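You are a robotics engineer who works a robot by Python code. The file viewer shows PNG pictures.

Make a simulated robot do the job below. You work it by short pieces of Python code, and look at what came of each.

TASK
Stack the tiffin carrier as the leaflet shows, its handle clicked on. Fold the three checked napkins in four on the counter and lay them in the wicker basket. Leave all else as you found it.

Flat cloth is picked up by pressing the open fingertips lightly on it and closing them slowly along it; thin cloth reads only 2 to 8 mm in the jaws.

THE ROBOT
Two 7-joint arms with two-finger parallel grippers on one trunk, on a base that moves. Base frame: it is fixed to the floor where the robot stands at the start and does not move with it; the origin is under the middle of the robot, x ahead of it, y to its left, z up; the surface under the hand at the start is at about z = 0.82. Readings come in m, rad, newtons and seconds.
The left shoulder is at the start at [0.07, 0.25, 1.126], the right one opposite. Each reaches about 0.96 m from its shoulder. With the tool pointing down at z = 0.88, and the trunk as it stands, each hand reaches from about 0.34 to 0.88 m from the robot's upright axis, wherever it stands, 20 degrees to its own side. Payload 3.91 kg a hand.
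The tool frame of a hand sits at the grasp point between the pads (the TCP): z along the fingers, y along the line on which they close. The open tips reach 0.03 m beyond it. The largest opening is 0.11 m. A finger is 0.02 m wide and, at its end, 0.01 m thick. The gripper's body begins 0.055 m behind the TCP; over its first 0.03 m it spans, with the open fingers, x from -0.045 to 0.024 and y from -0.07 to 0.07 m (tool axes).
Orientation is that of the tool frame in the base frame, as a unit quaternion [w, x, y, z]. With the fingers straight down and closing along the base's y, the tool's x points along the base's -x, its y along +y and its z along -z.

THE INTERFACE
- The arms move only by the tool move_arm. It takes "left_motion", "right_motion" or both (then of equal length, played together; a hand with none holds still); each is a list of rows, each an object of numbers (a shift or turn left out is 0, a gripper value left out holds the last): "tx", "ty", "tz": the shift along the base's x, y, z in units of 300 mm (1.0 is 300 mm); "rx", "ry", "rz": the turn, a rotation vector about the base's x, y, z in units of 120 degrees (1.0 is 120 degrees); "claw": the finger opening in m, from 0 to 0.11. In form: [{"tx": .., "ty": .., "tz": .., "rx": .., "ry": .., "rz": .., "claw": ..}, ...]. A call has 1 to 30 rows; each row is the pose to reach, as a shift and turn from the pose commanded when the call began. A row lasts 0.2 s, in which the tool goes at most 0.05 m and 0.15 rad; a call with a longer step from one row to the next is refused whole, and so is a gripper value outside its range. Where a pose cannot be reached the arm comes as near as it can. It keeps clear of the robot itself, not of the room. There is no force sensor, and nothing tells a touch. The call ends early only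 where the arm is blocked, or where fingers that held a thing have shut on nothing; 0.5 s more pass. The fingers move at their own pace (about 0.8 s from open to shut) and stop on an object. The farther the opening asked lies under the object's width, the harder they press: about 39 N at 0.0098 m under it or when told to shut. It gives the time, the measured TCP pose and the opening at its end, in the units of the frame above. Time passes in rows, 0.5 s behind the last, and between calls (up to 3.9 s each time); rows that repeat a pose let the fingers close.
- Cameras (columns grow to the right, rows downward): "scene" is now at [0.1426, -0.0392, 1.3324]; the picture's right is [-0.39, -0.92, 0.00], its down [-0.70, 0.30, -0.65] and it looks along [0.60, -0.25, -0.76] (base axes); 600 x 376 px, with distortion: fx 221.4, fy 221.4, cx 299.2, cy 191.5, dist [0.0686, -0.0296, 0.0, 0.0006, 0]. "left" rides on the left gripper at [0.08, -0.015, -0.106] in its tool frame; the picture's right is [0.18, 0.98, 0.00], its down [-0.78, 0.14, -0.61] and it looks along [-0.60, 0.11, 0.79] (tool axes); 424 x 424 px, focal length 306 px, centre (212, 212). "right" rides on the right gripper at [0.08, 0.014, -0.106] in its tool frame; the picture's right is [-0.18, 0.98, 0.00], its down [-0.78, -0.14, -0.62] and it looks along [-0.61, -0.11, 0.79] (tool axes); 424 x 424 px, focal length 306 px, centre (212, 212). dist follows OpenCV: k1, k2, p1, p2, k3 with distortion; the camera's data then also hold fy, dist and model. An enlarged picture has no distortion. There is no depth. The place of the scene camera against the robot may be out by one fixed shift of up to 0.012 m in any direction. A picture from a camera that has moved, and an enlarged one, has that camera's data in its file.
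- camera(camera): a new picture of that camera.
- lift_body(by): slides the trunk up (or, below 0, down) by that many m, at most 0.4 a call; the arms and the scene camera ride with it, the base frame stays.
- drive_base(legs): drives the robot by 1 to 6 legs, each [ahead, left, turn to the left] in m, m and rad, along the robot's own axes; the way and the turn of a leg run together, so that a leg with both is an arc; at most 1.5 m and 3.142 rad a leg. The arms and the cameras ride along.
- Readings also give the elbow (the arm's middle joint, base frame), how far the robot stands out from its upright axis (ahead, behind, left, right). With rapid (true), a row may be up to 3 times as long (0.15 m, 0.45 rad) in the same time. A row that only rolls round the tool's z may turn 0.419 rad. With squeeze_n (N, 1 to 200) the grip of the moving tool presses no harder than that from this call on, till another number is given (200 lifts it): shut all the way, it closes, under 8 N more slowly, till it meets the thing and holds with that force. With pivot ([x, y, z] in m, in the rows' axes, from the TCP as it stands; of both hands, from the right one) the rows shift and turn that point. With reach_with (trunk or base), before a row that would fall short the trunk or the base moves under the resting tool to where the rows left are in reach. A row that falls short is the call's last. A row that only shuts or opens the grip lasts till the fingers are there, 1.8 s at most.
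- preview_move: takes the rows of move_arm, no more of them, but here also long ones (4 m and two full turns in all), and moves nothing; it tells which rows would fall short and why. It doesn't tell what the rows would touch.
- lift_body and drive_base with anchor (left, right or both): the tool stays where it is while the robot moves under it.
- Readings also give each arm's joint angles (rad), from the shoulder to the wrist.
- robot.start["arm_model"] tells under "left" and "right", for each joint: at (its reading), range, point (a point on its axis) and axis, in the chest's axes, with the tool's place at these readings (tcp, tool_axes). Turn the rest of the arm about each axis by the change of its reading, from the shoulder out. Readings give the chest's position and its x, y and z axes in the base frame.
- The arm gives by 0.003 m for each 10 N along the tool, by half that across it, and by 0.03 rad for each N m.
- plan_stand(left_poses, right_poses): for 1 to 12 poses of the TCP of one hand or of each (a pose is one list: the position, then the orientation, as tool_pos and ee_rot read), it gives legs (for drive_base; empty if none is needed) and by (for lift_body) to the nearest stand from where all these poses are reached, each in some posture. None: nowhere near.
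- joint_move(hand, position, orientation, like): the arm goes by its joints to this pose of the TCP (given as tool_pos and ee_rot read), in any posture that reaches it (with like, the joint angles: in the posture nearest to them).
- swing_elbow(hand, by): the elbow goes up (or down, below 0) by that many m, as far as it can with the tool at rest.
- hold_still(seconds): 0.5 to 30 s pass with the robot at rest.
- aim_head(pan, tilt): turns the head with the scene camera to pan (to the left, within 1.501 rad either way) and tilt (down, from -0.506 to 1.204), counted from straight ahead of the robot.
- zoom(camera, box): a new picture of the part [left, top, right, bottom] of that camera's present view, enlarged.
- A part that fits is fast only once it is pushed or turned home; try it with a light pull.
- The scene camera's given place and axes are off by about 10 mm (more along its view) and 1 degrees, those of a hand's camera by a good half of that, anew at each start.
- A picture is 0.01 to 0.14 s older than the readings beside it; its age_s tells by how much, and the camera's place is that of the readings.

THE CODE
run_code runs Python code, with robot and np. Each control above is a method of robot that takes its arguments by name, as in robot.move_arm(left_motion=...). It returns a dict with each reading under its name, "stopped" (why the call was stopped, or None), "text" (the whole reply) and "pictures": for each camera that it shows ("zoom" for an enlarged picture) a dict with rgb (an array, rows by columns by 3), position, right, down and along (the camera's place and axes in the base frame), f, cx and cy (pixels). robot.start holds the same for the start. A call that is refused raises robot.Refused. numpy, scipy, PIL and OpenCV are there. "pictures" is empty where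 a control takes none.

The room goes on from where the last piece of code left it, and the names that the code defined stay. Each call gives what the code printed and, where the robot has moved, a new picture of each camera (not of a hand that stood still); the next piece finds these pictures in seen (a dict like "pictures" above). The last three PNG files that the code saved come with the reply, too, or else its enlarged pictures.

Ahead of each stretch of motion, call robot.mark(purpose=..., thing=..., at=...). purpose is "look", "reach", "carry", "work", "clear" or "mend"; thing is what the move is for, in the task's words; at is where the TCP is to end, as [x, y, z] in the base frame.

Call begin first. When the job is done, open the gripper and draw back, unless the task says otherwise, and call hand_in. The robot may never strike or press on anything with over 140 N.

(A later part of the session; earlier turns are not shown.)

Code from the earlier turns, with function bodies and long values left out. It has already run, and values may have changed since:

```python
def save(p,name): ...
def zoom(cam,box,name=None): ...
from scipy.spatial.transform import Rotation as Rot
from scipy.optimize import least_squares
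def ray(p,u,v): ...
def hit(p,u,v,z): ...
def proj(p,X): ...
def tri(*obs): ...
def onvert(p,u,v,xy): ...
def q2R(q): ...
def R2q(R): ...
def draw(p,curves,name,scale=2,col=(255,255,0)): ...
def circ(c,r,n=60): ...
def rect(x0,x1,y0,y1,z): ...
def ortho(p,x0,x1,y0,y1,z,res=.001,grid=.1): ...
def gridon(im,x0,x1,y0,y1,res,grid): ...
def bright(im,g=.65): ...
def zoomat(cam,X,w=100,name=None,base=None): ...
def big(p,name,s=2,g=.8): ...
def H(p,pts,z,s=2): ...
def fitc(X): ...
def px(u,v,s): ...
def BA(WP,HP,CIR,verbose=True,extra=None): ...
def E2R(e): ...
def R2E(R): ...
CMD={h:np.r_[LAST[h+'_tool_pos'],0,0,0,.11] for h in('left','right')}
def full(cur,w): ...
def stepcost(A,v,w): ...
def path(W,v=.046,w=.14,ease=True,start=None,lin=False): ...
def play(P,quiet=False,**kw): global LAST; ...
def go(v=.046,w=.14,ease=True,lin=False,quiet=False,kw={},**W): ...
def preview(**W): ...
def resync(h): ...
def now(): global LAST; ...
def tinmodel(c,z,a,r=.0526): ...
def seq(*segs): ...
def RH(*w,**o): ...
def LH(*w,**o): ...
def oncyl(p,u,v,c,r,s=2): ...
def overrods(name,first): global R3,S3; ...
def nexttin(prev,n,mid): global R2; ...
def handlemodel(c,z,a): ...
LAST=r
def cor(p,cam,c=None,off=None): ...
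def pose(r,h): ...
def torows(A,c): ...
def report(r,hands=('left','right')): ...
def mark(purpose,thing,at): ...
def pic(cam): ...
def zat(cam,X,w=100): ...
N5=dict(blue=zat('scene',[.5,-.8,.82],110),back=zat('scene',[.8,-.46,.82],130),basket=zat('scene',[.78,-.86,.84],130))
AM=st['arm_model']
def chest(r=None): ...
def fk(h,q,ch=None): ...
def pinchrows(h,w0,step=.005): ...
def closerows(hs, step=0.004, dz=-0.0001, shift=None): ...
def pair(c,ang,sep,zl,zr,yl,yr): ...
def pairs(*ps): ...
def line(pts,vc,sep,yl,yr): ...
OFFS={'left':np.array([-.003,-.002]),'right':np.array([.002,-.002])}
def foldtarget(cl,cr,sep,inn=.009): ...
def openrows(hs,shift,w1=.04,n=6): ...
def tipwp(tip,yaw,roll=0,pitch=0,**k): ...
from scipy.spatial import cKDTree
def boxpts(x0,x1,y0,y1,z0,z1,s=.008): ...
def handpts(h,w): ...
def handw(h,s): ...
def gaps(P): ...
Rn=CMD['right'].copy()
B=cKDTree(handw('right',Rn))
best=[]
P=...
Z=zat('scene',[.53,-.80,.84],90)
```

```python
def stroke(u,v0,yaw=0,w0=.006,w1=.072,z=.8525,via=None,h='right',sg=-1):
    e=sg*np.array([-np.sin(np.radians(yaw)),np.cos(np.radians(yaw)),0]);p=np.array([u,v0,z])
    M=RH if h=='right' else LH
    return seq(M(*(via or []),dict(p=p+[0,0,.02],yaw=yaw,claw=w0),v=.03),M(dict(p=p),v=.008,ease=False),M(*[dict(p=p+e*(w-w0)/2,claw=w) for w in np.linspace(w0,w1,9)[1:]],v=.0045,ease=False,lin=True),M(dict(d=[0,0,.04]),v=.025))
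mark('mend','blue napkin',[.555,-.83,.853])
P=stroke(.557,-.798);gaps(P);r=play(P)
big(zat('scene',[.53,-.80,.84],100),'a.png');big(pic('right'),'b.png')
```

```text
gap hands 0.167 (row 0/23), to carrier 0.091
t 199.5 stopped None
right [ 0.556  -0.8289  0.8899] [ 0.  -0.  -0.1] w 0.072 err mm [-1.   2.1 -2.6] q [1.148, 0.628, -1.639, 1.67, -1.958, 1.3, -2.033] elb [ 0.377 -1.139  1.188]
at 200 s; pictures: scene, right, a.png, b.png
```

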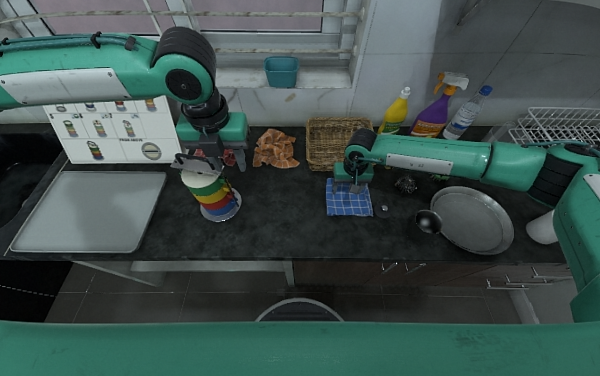

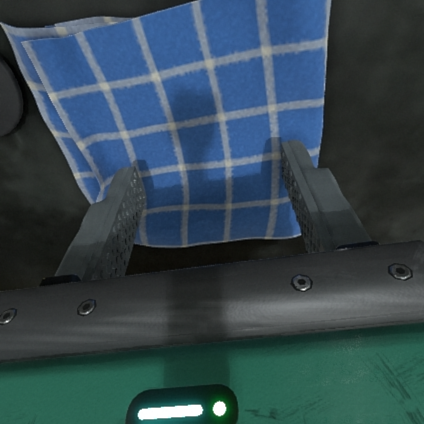

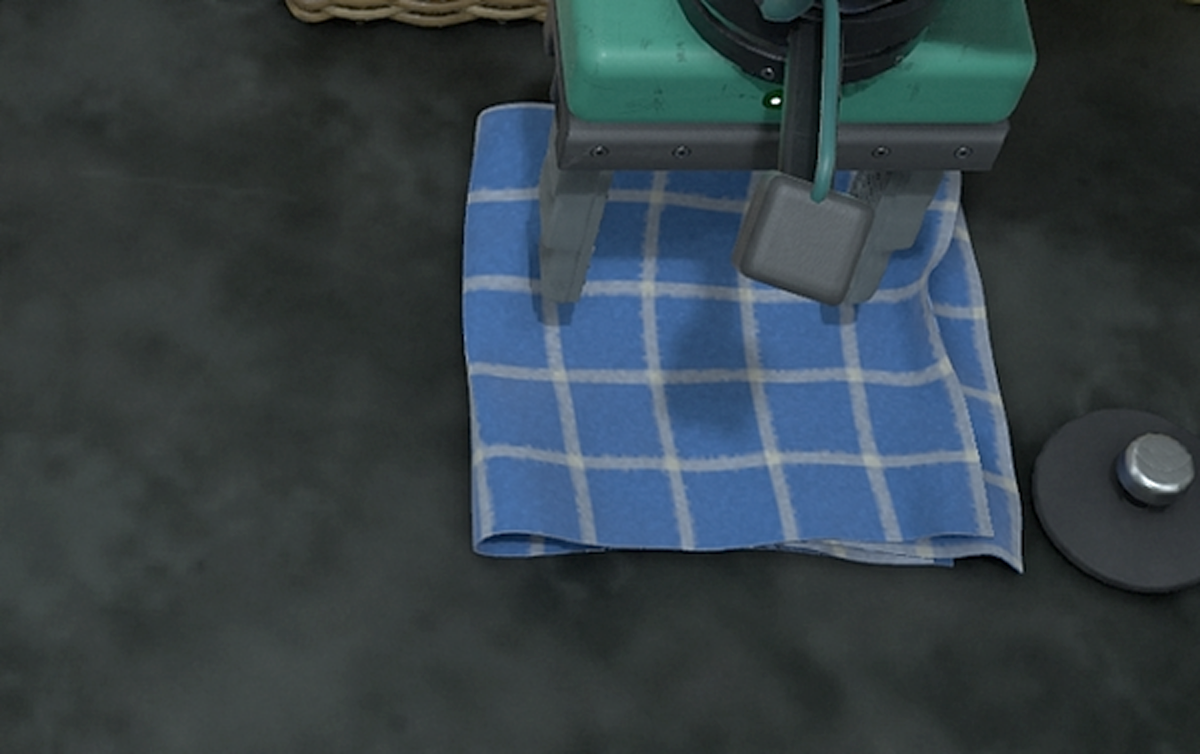

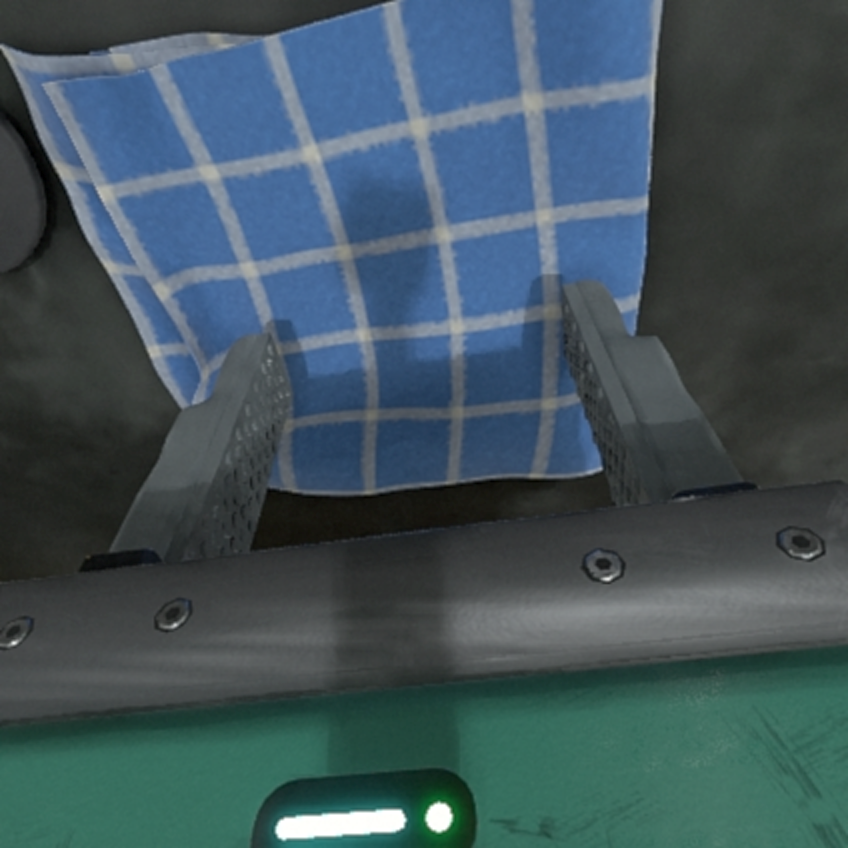

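```python
resync('right');CMD['right'][3:6]=0;resync('left');CMD['left'][3:6]=[-180,0,0]
Z=zat('scene',[.53,-.80,.84],100)
print(H(cor(Z,'scene'),[(475,550),(466,330),(480,110),(990,535),(1022,572),(953,565)],.826))
print(H(cor(pic('right'),'right'),[(660,30),(648,210),(603,470)],.826))
Sk=cor(N5['basket'],'scene');print('bottle base',H(Sk,[(875,290),(960,332),(1040,310)],.825))
for uv in[(938,130),(970,40),(1005,0)]:
    o,d=ray(Sk,*px(*uv,2));print(o+d*(.86-o[0])/d[0])
for pt in(-4,-7):
    pv=preview(right=[dict(p=[.6,-.83,1.03]),tipwp([.778,-.905,.96],0,0,pt),tipwp([.778,-.78,.835],0,0,pt)])
```

```text
[[ 0.482  -0.7609  0.826 ]
 [ 0.5542 -0.7631  0.826 ]
 [ 0.6342 -0.7726  0.826 ]
 [ 0.4862 -0.9074  0.826 ]
 [ 0.4746 -0.9145  0.826 ]
 [ 0.4768 -0.8954  0.826 ]]
[[ 0.502  -0.7628  0.826 ]
 [ 0.5444 -0.7635  0.826 ]
 [ 0.6404 -0.7755  0.826 ]]
bottle base [[ 0.8463 -0.9937  0.825 ]
 [ 0.8198 -1.0273  0.825 ]
 [ 0.8333 -1.0664  0.825 ]]
[ 0.86   -1.0002  0.905 ]
[ 0.86   -0.9988  0.9512]
[ 0.86   -1.0066  0.9704]
every row is in reach
every row is in reach
at 200 s; pictures: scene, 358_zoom.png
```

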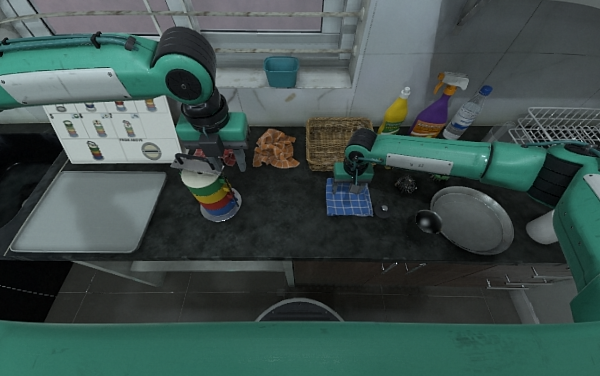

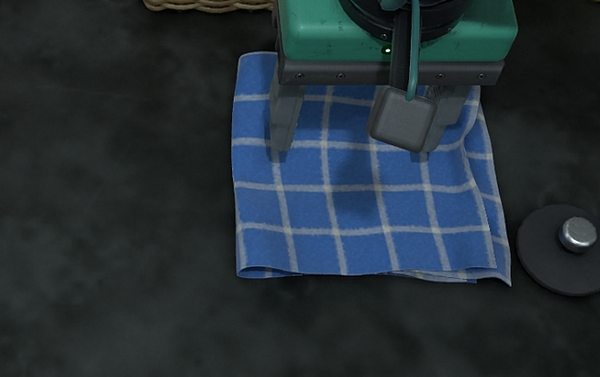

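```python
def closeslow(hs,shift=None,dz=0.):
    P=closerows(hs,dz=0.,shift=shift)
    for h in hs:
        n=len(P[h]);P[h][:,2]+=np.minimum(np.arange(1,n+1),n-1)*dz
    return P
mark('reach','blue napkin',[.555,-.797,.853])
r=play(seq(RH(dict(p=[.555,-.80,.878],yaw=-4,claw=.04),dict(p=[.555,-.797,.864]),v=.02,ease=False),RH(dict(z=.8495),v=.007,ease=False)))
r=play(closeslow(['right'],shift={'right':[0,-.008,0]}))
if r['right_gripper_width']>.003:
    mark('carry','blue napkin',[.58,-.87,1.0])
    r=go(right=[dict(p=[.555,-.82,.90]),dict(p=[.565,-.855,.97]),dict(p=[.60,-.87,1.03])],v=.03)
big(zat('scene',[.6,-.86,.93],130),'a.png');big(pic('right'),'b.png')
```

```text
t 201.0 stopped None
right [ 0.5543 -0.7965  0.8529] [-3.9  0.1  0.1] w 0.04 err mm [-0.7  0.5  3.4] q [1.094, 0.536, -1.651, 1.581, -2.0, 1.265, -1.944] elb [ 0.386 -1.106  1.164]
t 204.2 stopped None
right [ 0.5553 -0.8041  0.8532] [-3.7  0.1  0.3] w 0.0064 err mm [0.3 0.9 3.7] q [1.096, 0.553, -1.649, 1.587, -1.997, 1.257, -1.957] elb [ 0.383 -1.113  1.165]
t 206.4 stopped None
right [ 0.5998 -0.8702  1.0297] [-4.   0.3 -0. ] w 0.002 err mm [-0.2 -0.2 -0.3] q [1.335, 0.719, -1.517, 1.707, -1.759, 1.494, -2.082] elb [ 0.378 -1.168  1.255]
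at 207 s; pictures: scene, right, a.png, b.png
```

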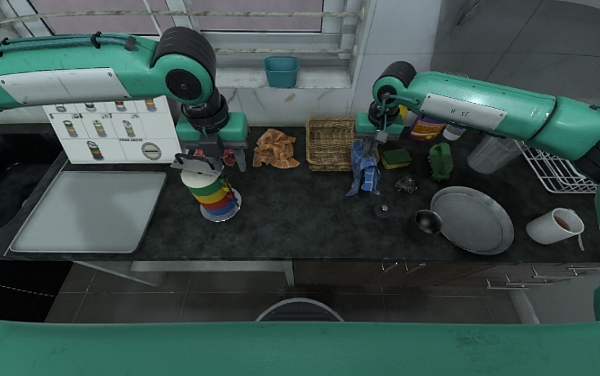

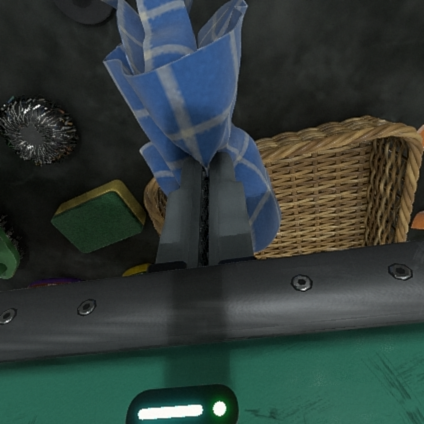

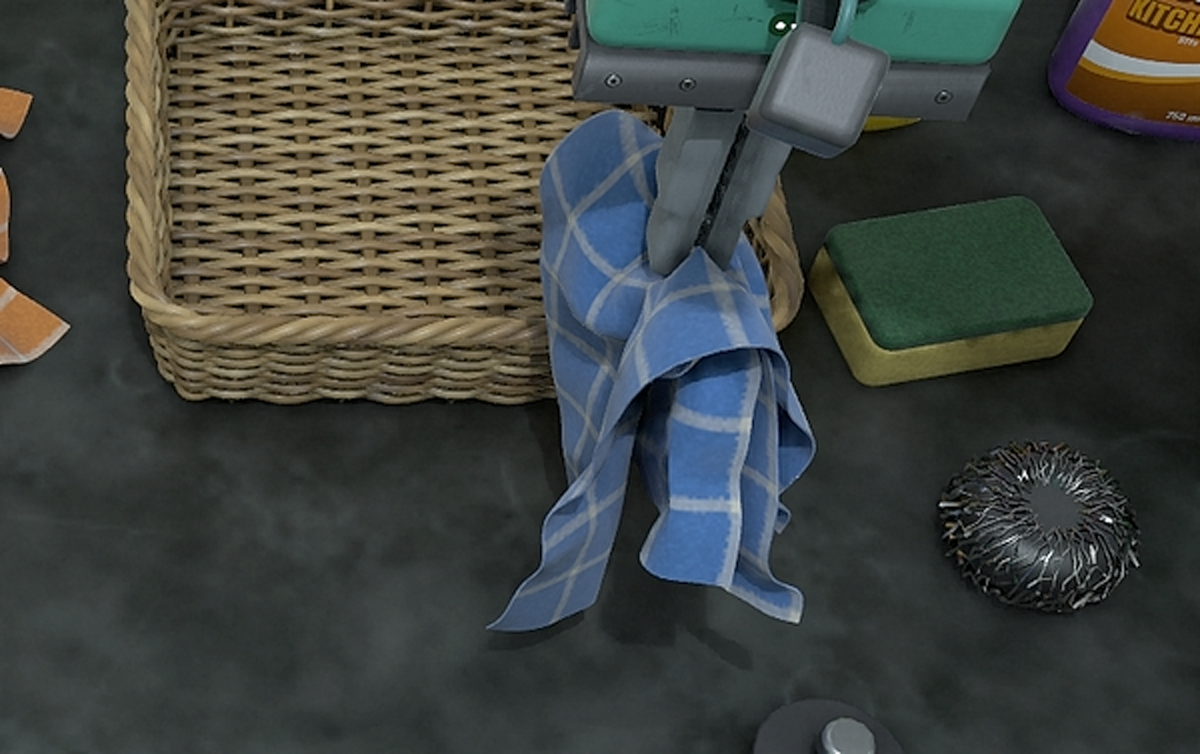

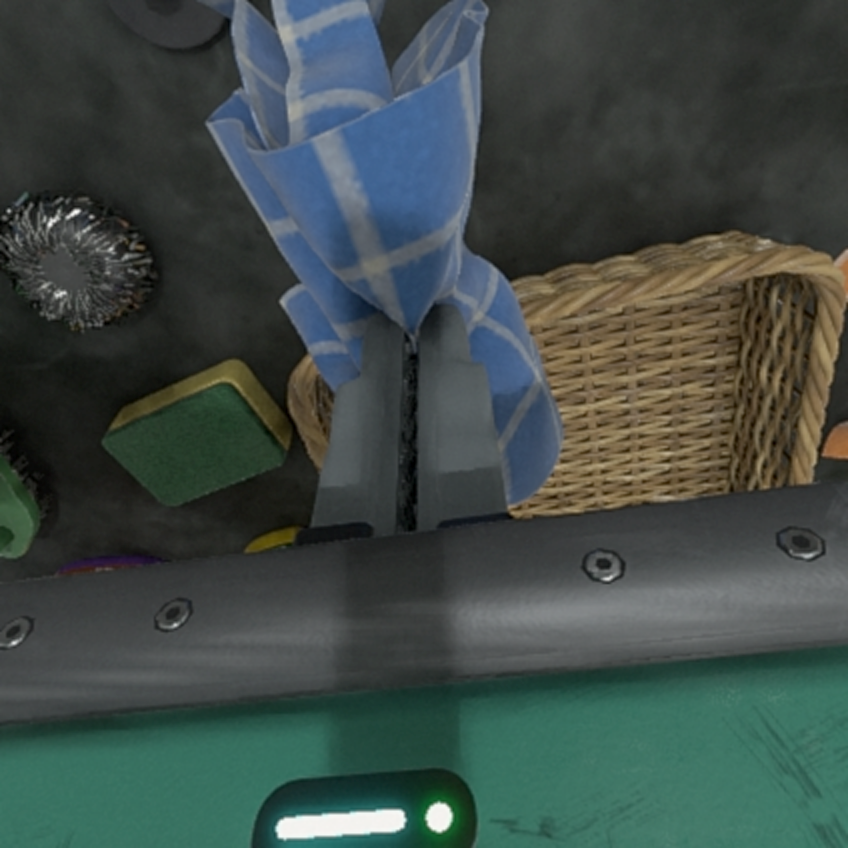

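```python
for lean in(45,55,65):
  for vv in(-.76,):
    print(lean,vv,E2R([-90,0,lean])[:,2])
    pv=preview(right=[dict(p=[.42,-.8,1.0],yaw=-80),tipwp([.32,vv,.88],-90,lean),tipwp([.333,vv,.823],-90,lean)])
```

```text
45 -0.76 [ 0.7071  0.     -0.7071]
right hand would fall short: row 9, 10 (row 9: joint 3, 5 at its end (1 is at the shoulder); short by 0.02 m and 0.035 rad; another posture of the arm reaches the last pose; with reach_with the robot looks for a place from which the rows are in reach)
55 -0.76 [ 0.8192  0.     -0.5736]
right hand would fall short: row 9, 10 (row 9: joint 3, 5 at its end (1 is at the shoulder); short by 0.058 m and 0.105 rad; another posture of the arm reaches the last pose; with reach_with the robot looks for a place from which the rows are in reach)
65 -0.76 [ 0.9063  0.     -0.4226]
right hand would fall short: row 9, 10, 11 (row 9: joint 3, 5 at its end (1 is at the shoulder); short by 0.025 m and 0.192 rad; another posture of the arm reaches the last pose; with reach_with the robot looks for a place from which the rows are in reach)
at 207 s; pictures: scene
```

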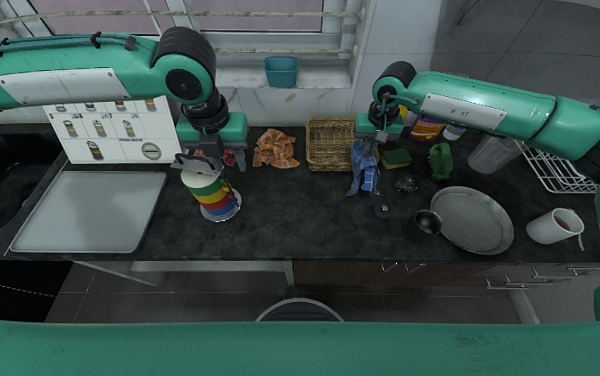

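```python
mark('mend','blue napkin',[.585,-.73,.89])
P=path(dict(right=[dict(p=[.50,-.80,1.05],yaw=-10),dict(p=[.445,-.745,1.035]),dict(p=[.47,-.735,.99]),dict(p=[.53,-.73,.935]),dict(p=[.59,-.73,.885])]),v=.03)
g=gaps(P)
if g[0]>.03: r=play(P)
Z=zat('scene',[.52,-.73,.85],130);big(Z,'a.png');big(pic('right'),'b.png')
```

```text
gap hands 0.099 (row 8/16), to carrier 0.090
t 210.9 stopped None
right [ 0.5898 -0.7303  0.8848] [-9.6 -0.1 -0.2] w 0.002 err mm [-0.2 -0.3 -0.2] q [1.164, 0.374, -1.639, 1.456, -1.939, 1.319, -1.829] elb [ 0.42  -1.047  1.176]
at 211 s; pictures: scene, right, a.png, b.png
```

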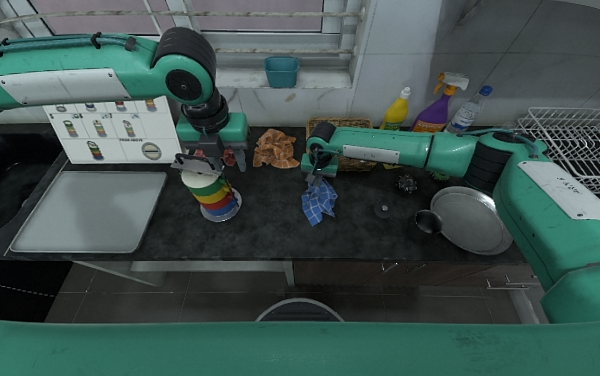

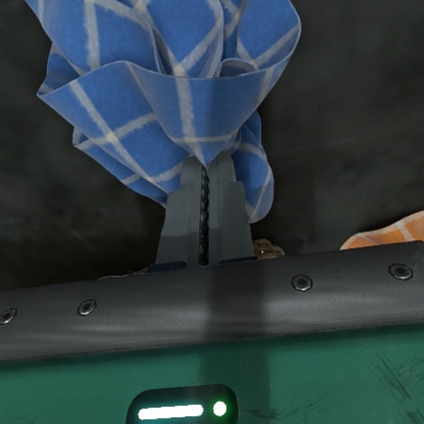

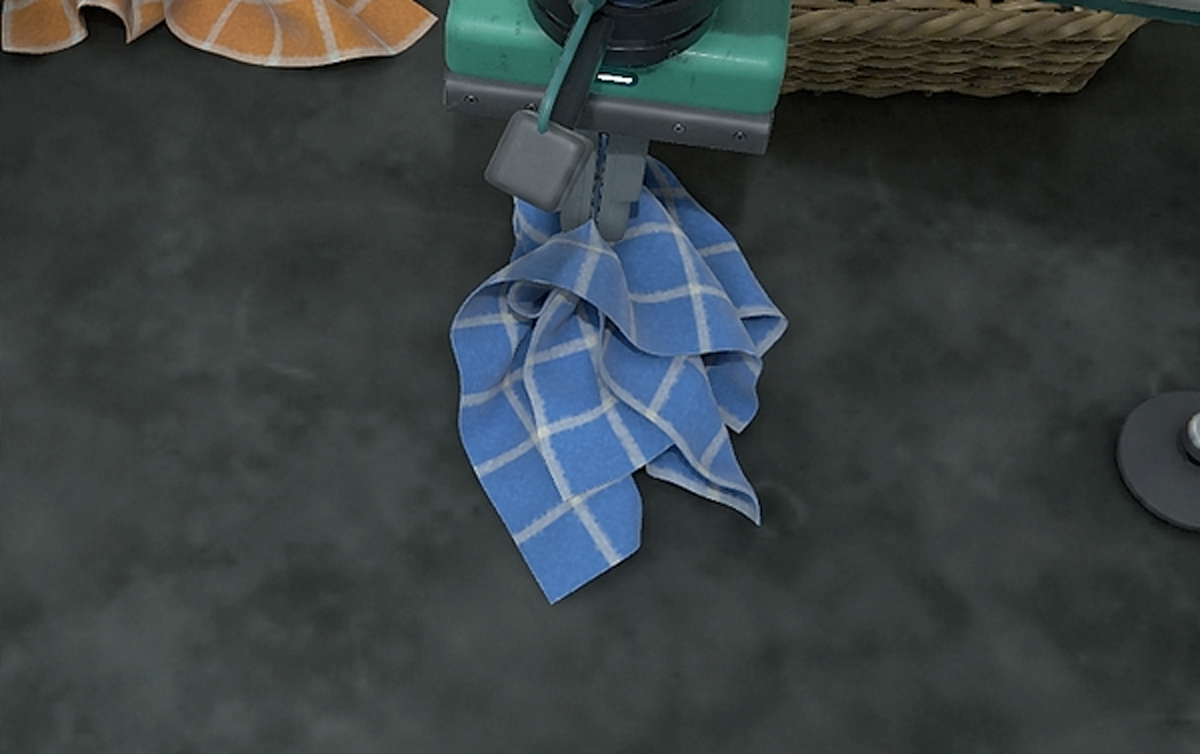

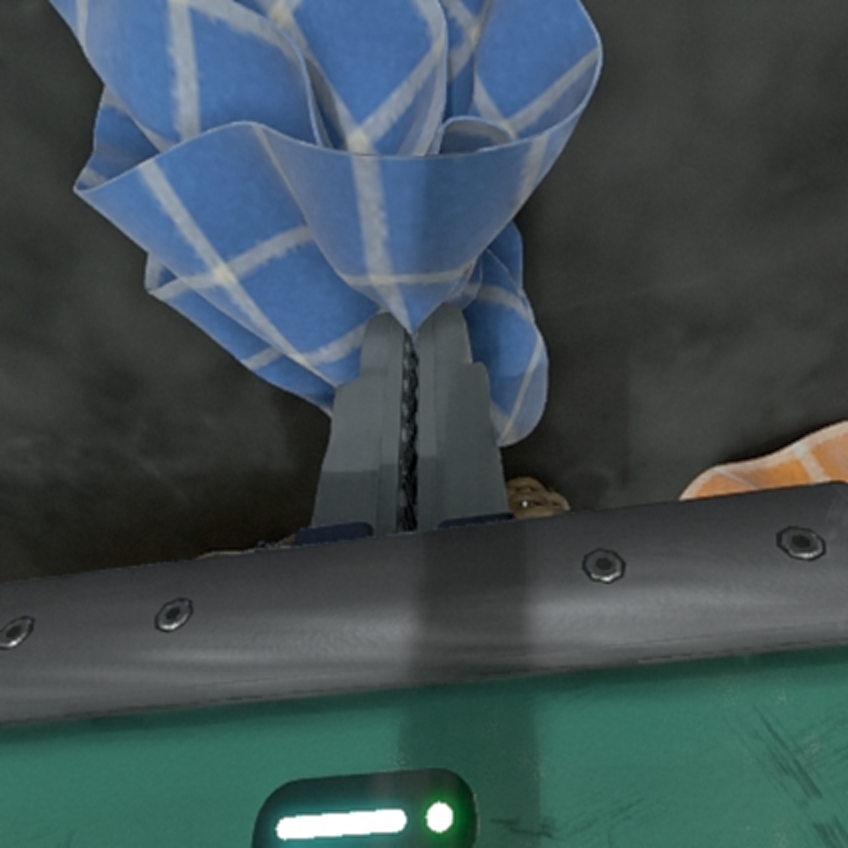

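```python
def ik(h,s,q0,elz=None,ch=None,lim=True):
    Rt=E2R(s[3:6]);rg=np.array(AM[h]['range']);q0=np.array(q0,float)
    def f(q):
        P,R,pts=fk(h,q,ch);e=[(P-s[:3])*100,Rot.from_matrix(R@Rt.T).as_rotvec()*20,(q-q0)*.02]
        if elz is not None: e.append([(pts[3][2]-elz)*5])
        return np.concatenate(e)
    b=(rg[:,0],rg[:,1]) if lim else (-np.inf,np.inf)
    o=least_squares(f,np.clip(q0,rg[:,0]+1e-3,rg[:,1]-1e-3) if lim else q0,bounds=b);P,R,pts=fk(h,o.x,ch)
    return o.x,np.linalg.norm(P-s[:3]),pts
def S_(w,claw=0): return np.r_[w['p'],w['yaw'],w.get('pitch',0),w.get('roll',0),claw]
qr=np.array(LAST['right_joint angles'])
for vv in(-.62,-.70,-.78,-.88):
  for lean in(45,55):
    for elz in(1.15,1.25):
        q,e,pts=ik('right',S_(tipwp([.333,vv,.823],-90,lean)),[.6,1.0,-1.8,2.2,-2.6,1.2,-.6],elz,lim=False);print(vv,lean,q.round(2),round(e,4),pts[3].round(2),pts[5].round(2))
```

```text
-0.62 45 [ 1.14 -0.16 -2.39  1.93 -2.78  1.76  0.95] 0.0 [ 0.42 -0.84  1.15] [ 0.18 -0.62  0.98]
-0.62 45 [ 1.4  -0.5  -2.63  1.93 -2.47  1.54  1.34] 0.0 [ 0.41 -0.72  1.25] [ 0.18 -0.62  0.98]
-0.62 55 [ 1.13 -0.28 -2.52  1.88 -2.8   1.88  1.08] 0.0 [ 0.41 -0.8   1.15] [ 0.15 -0.62  0.95]
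-0.62 55 [ 1.37 -0.69 -2.79  1.88 -2.38  1.62  1.51] 0.0 [ 0.37 -0.66  1.25] [ 0.15 -0.62  0.95]
-0.7 45 [ 1.15  0.01 -2.47  2.08 -2.92  1.78  0.98] 0.0 [ 0.43 -0.91  1.15] [ 0.18 -0.7   0.98]
-0.7 45 [ 1.41 -0.42 -2.76  2.08 -2.59  1.57  1.48] 0.0 [ 0.43 -0.75  1.25] [ 0.18 -0.7   0.98]
-0.7 55 [ 1.15 -0.14 -2.61  2.02 -2.91  1.92  1.14] 0.0 [ 0.43 -0.85  1.15] [ 0.15 -0.7   0.95]
-0.7 55 [ 1.38 -0.7  -2.95  2.02 -2.42  1.62  1.73] 0.0 [ 0.37 -0.66  1.25] [ 0.15 -0.7   0.95]
-0.78 45 [ 1.14  0.24 -2.53  2.19 -3.12  1.76  0.93] 0.0 [ 0.42 -1.    1.15] [ 0.18 -0.78  0.98]
-0.78 45 [ 1.41 -0.41 -2.96  2.19 -2.7   1.58  1.67] 0.0 [ 0.43 -0.75  1.25] [ 0.18 -0.78  0.98]
-0.78 55 [ 1.15  0.03 -2.71  2.12 -3.08  1.94  1.17] 0.0 [ 0.43 -0.92  1.15] [ 0.15 -0.78  0.95]
-0.78 55 [ 1.26 -0.98 -3.38  2.12 -2.36  1.45  2.16] 0.0 [ 0.28 -0.59  1.24] [ 0.15 -0.78  0.95]
-0.88 45 [ 1.    0.73 -2.4   2.26 -3.49  1.57  0.63] 0.0 [ 0.32 -1.18  1.15] [ 0.18 -0.88  0.98]
-0.88 45 [ 1.35 -0.31 -3.2   2.26 -2.91  1.65  1.81] 0.0001 [ 0.44 -0.8   1.23] [ 0.18 -0.88  0.98]
-0.88 55 [ 1.11  0.44 -2.72  2.19 -3.48  1.84  0.97] 0.0 [ 0.39 -1.08  1.15] [ 0.15 -0.88  0.95]
-0.88 55 [ 1.23 -0.4  -3.27  2.19 -2.78  1.83  1.92] 0.0002 [ 0.41 -0.76  1.19] [ 0.15 -0.88  0.95]
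at 211 s; pictures: none, as the robot has not moved
```

```python
for lean,vv in((45,-.66),(45,-.63),(50,-.62),(50,-.58),(55,-.58)):
    print(lean,vv)
    pv=preview(right=[dict(p=[.42,vv-.05,.92],yaw=-80),tipwp([.33,vv,.88],-90,lean*.8),tipwp([.31,vv,.845],-90,lean),tipwp([.333,vv,.823],-90,lean)],left=[dict(p=[.45,-.3,1.2])])
```

```text
45 -0.66
every row is in reach
45 -0.63
every row is in reach
50 -0.62
every row is in reach
50 -0.58
every row is in reach
55 -0.58
every row is in reach
at 211 s; pictures: scene
```

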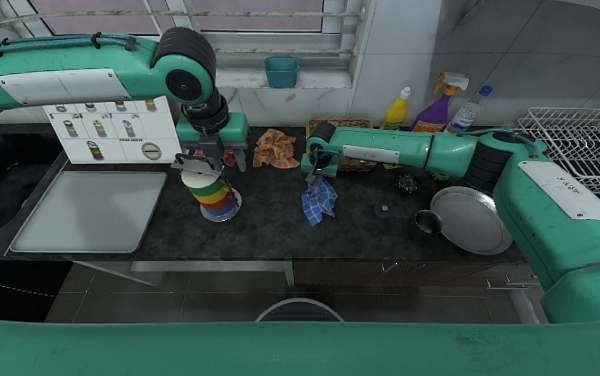

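```python
def cornerpose(c,e1,side,along=.030,inn=.009):
    # c corner, e1 a point on the edge to be held, side a point on the other edge
    c=np.array(c[:2]);e=np.array(e1[:2])-c;e/=np.linalg.norm(e);n=np.array([-e[1],e[0]]);s=np.array(side[:2])-c
    if s@n<0:n=-n
    skew=(s@e)/(s@n)
    return c+e*(along+max(-.003,skew*inn))+n*inn,np.degrees(np.arctan2(e[1],e[0]))
k=H(cor(Z,'scene'),[(552,603),(490,497),(630,555)],.821);print(k)
pc,ang=cornerpose(*k);pc=pc+OFFS['left'];print(pc,ang)
mark('clear','blue napkin',[.58,-.90,.99])
r=play(seq(RH(dict(z=.872),v=.012,ease=False),RH(dict(claw=.04),one=True)),quiet=True)
mark('reach','blue napkin',[*pc,.91])
P=path(dict(right=[dict(p=[.592,-.74,.92]),dict(p=[.58,-.88,.985]),dict(p=[.575,-.91,.995])],left=[dict(p=[.445,-.55,1.13],yaw=-160),dict(p=[.45,-.66,1.02],yaw=-95),dict(p=[*pc,.91],yaw=ang-90)]),w=.145)
g=gaps(P)
if min(g)>.03: r=play(P)
Z=zat('scene',[.52,-.73,.85],130);big(Z,'a.png')
save(bright(ortho(cor(pic('left'),'left'),.40,.60,-.83,-.62,.821,.00025,.02)),'b.png')
```

```text
[[ 0.4432 -0.7102  0.821 ]
 [ 0.4855 -0.6885  0.821 ]
 [ 0.4619 -0.7392  0.821 ]]
[ 0.4718 -0.7061] 27.1334983904967
gap hands 0.091 (row 6/16), to carrier 0.094
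t 216.3 stopped None
right [ 0.5745 -0.9098  0.9945] [-9.7  0.1 -0.1] w 0.04 err mm [-0.5  0.2 -0.5] q [1.29, 0.822, -1.564, 1.773, -1.803, 1.417, -1.998] elb [ 0.347 -1.199  1.249]
left [ 0.4718 -0.7073  0.91  ] [-63.1   0.2  -0.1] w 0.04 err mm [-0.1 -1.2 -0. ] q [1.239, 0.225, -1.787, 1.696, 1.203, -1.335, 0.449] elb [ 0.441 -0.348  1.195]
at 216 s; pictures: scene, right, left, a.png, b.png
```

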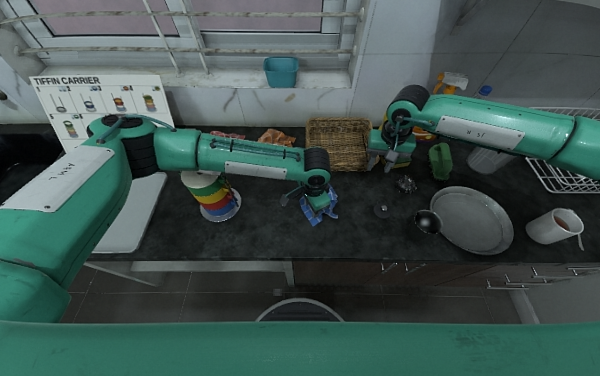

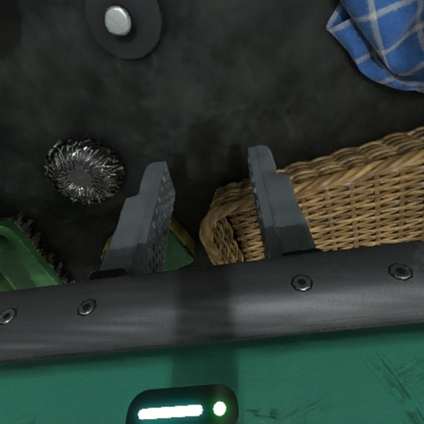

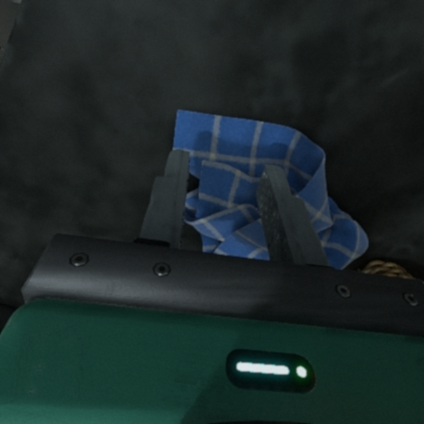

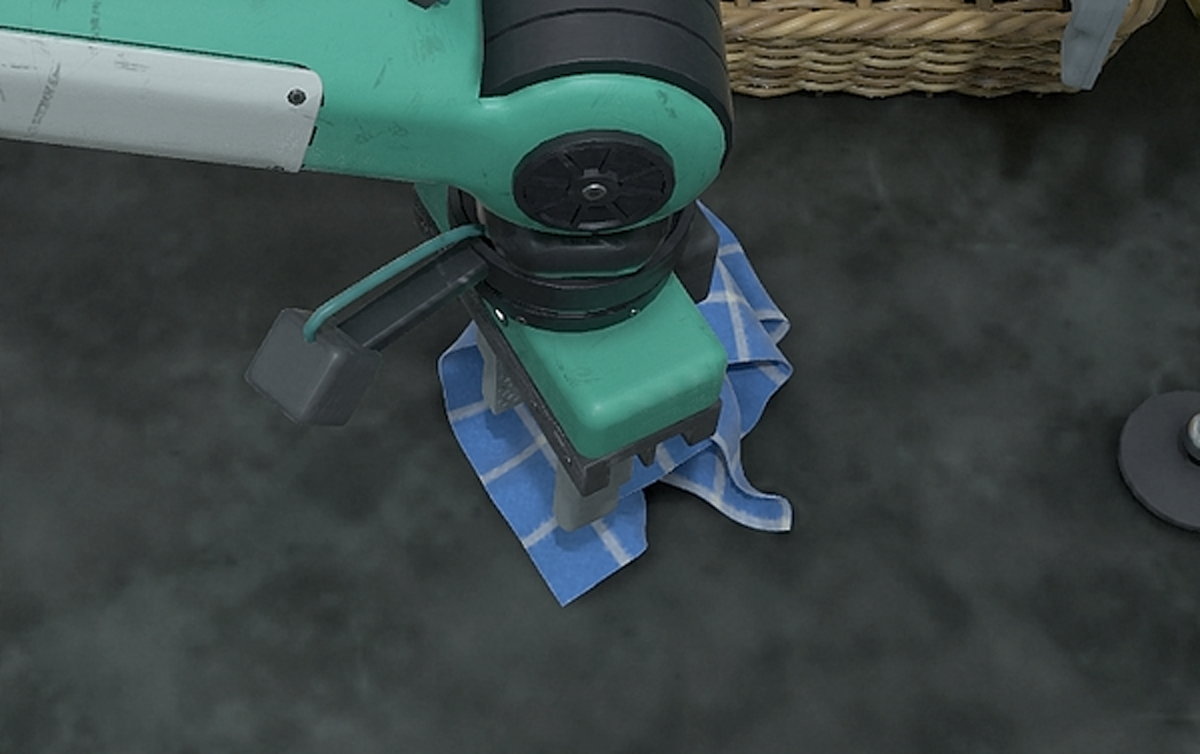

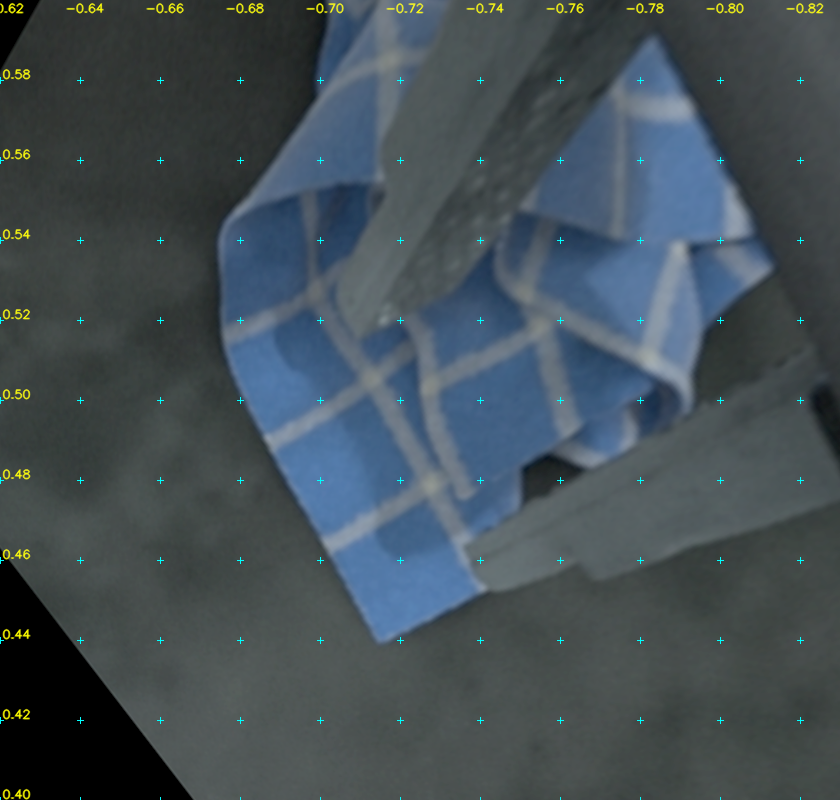

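```python
ZC={'left':.8517,'right':.8501}
def pinch(h,p,yaw,name,z=None,press=.0037,w=.04,via=(),shift=None):
    M=RH if h=='right' else LH;z=z or ZC[h]
    mark('reach',name,[*p,z])
    P=seq(M(*via,dict(p=[*p,z+.011],yaw=yaw,claw=w),v=.024,ease=False),M(dict(z=z-press),v=.007,ease=False))
    g=gaps(P);assert min(g)>.02
    r=play(P);return play(closeslow([h],shift={h:shift} if shift is not None else None))
pc,ang=cornerpose([.4395,-.715],[.4875,-.687],[.4525,-.741]);print(pc,ang)
r=pinch('left',pc,ang-90,'blue napkin')
if r['left_gripper_width']>.0015:
    mark('work','blue napkin',[.61,-.575,.91])
    P=path(dict(left=[dict(p=[.468,-.70,.885]),dict(p=[.495,-.635,.91],yaw=-105),dict(p=[.555,-.59,.915],yaw=-150),dict(p=[.61,-.575,.91],yaw=-190)]),v=.03);g=gaps(P)
    if min(g)>.025: r=play(P)
Z=zat('scene',[.52,-.72,.85],150);big(Z,'a.png')
```

```text
[ 0.4694 -0.708 ] 30.256437163529196
gap hands 0.092 (row 0/5), to carrier 0.166
t 217.8 stopped None
left [ 0.4695 -0.7091  0.8525] [-59.9   0.3  -0.1] w 0.04 err mm [ 0.  -1.1  4.5] q [1.161, 0.195, -1.836, 1.595, 1.14, -1.265, 0.476] elb [ 0.432 -0.361  1.165]
t 234.7 stopped None
left [ 0.4694 -0.7096  0.8527] [-60.1   0.2   0. ] w 0.0064 err mm [-0.  -1.6  4.7] q [1.161, 0.195, -1.834, 1.599, 1.136, -1.264, 0.476] elb [ 0.432 -0.36   1.165]
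gap hands 0.097 (row 0/20), to carrier 0.040
t 239.3 stopped None
left [ 0.6104 -0.5763  0.9096] [169.9  -0.   -0.2] w 0.002 err mm [ 0.4 -1.3 -0.4] q [1.41, 0.393, -1.934, 1.459, 1.452, -1.136, -2.197] elb [ 0.441 -0.284  1.26 ]
at 239 s; pictures: scene, left, a.png
```

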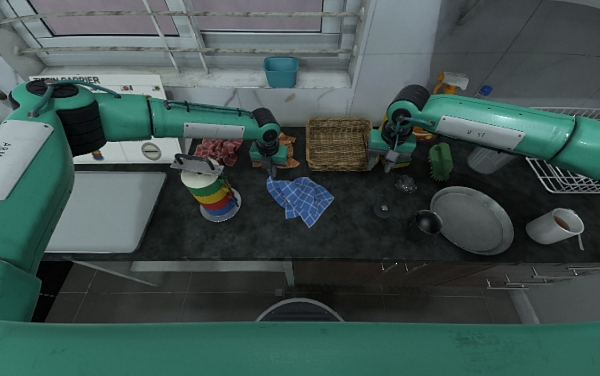

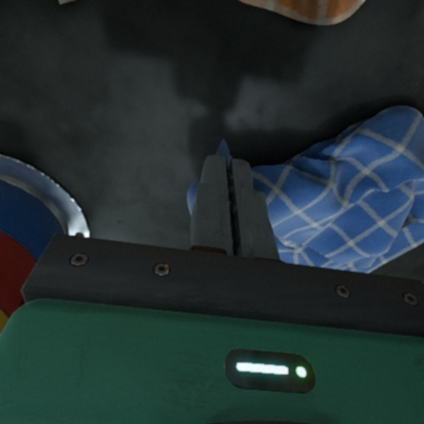

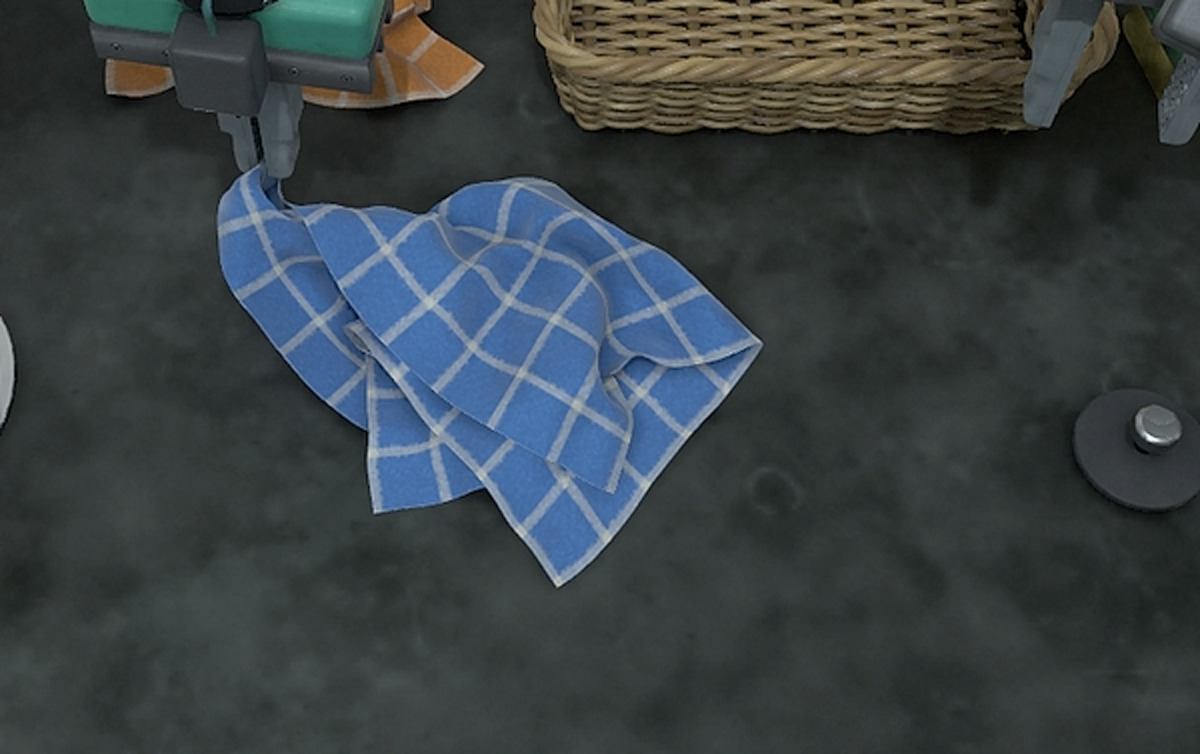

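```python
mark('mend','blue napkin',[.625,-.60,1.0])
P=path(dict(left=[dict(p=[.625,-.60,1.0],yaw=-185)]),v=.025);g=gaps(P);r=play(P)
Z=zat('scene',[.52,-.70,.86],140);big(Z,'a.png');big(pic('left'),'b.png')
```

```text
gap hands 0.184 (row 5/6), to carrier 0.080
t 241.6 stopped None
left [ 0.625  -0.5997  1.0003] [174.9   0.1  -0.4] w 0.002 err mm [0.  0.3 0.3] q [1.532, 0.374, -1.866, 1.492, 1.55, -1.262, -2.105] elb [ 0.449 -0.291  1.306]
at 242 s; pictures: scene, left, a.png, b.png
```

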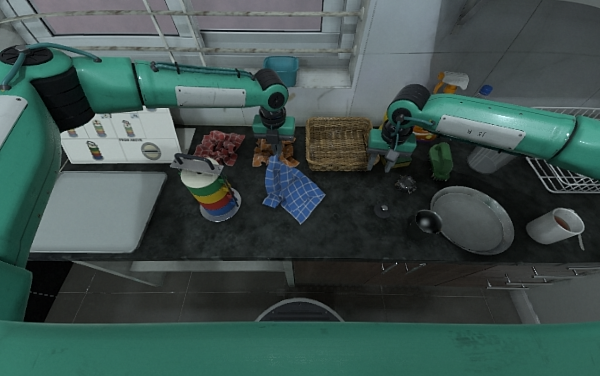

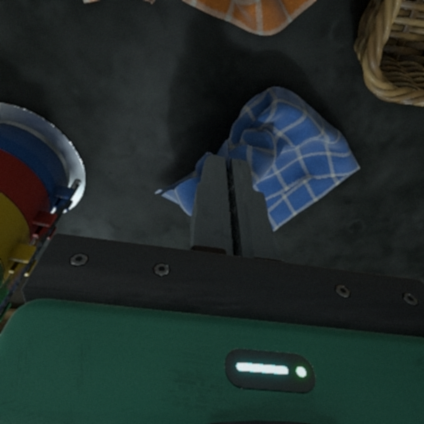

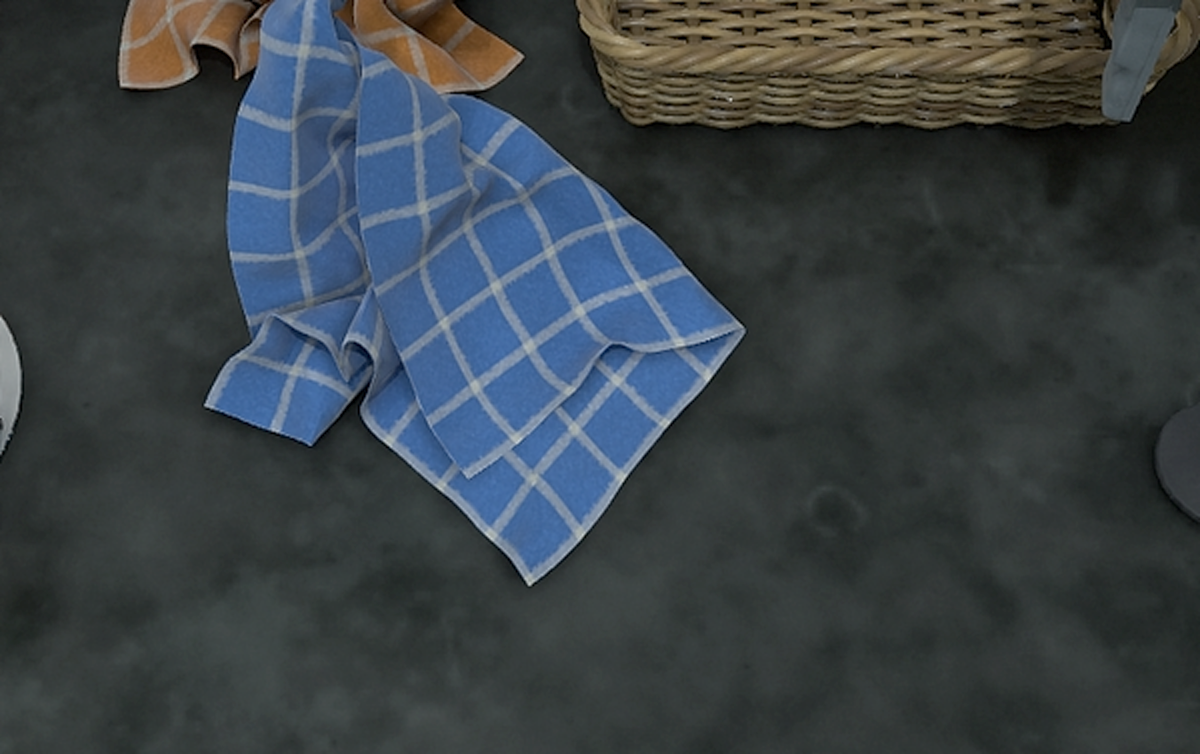

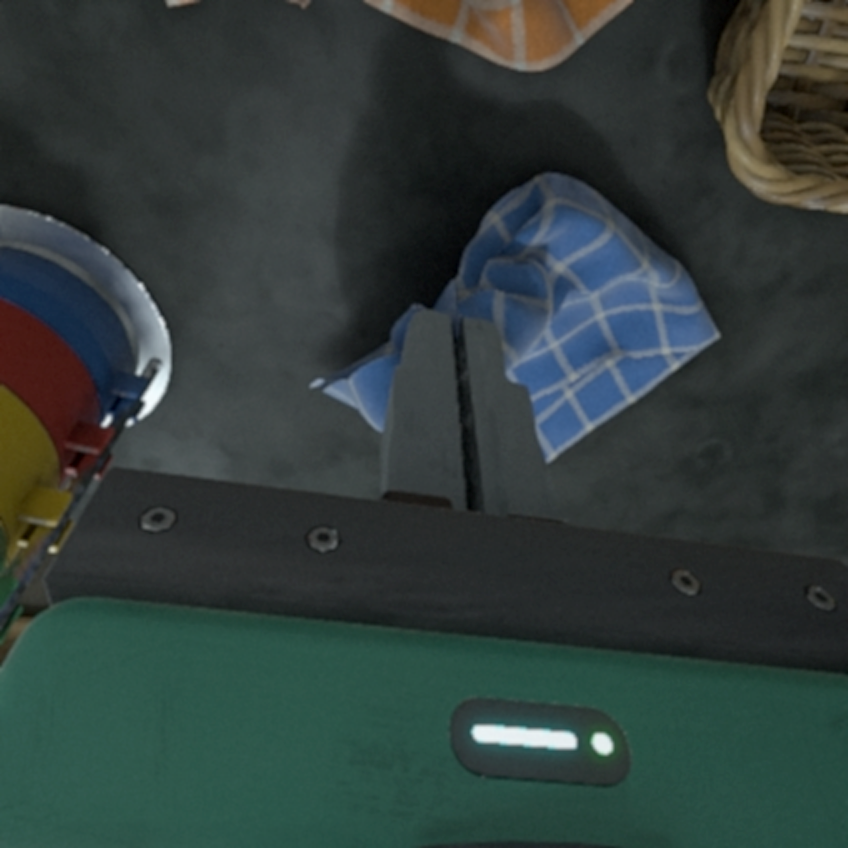

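```python
mark('mend','blue napkin',[.625,-.585,1.045])
P=path(dict(left=[dict(p=[.625,-.585,1.045])],right=[dict(p=[.50,-.84,.96],yaw=-35)]),v=.025);g=gaps(P);r=play(P)
Z=zat('scene',[.50,-.68,.84],120);big(Z,'a.png')
save(bright(ortho(cor(Z,'scene'),.40,.64,-.82,-.52,.821,.0003,.02)),'b.png')
```

```text
gap hands 0.152 (row 5/6), to carrier 0.106
t 243.4 stopped None
left [ 0.6249 -0.5851  1.0454] [174.9   0.1  -0.4] w 0.002 err mm [-0.1 -0.1  0.4] q [1.595, 0.422, -1.838, 1.543, 1.593, -1.316, -2.115] elb [ 0.443 -0.273  1.332]
right [ 0.4998 -0.84    0.9599] [-34.6   0.   -0.3] w 0.04 err mm [-0.2 -0.  -0.1] q [1.183, 0.747, -1.578, 1.95, -1.941, 1.431, -1.306] elb [ 0.356 -1.177  1.212]
at 244 s; pictures: scene, right, left, a.png, b.png
```

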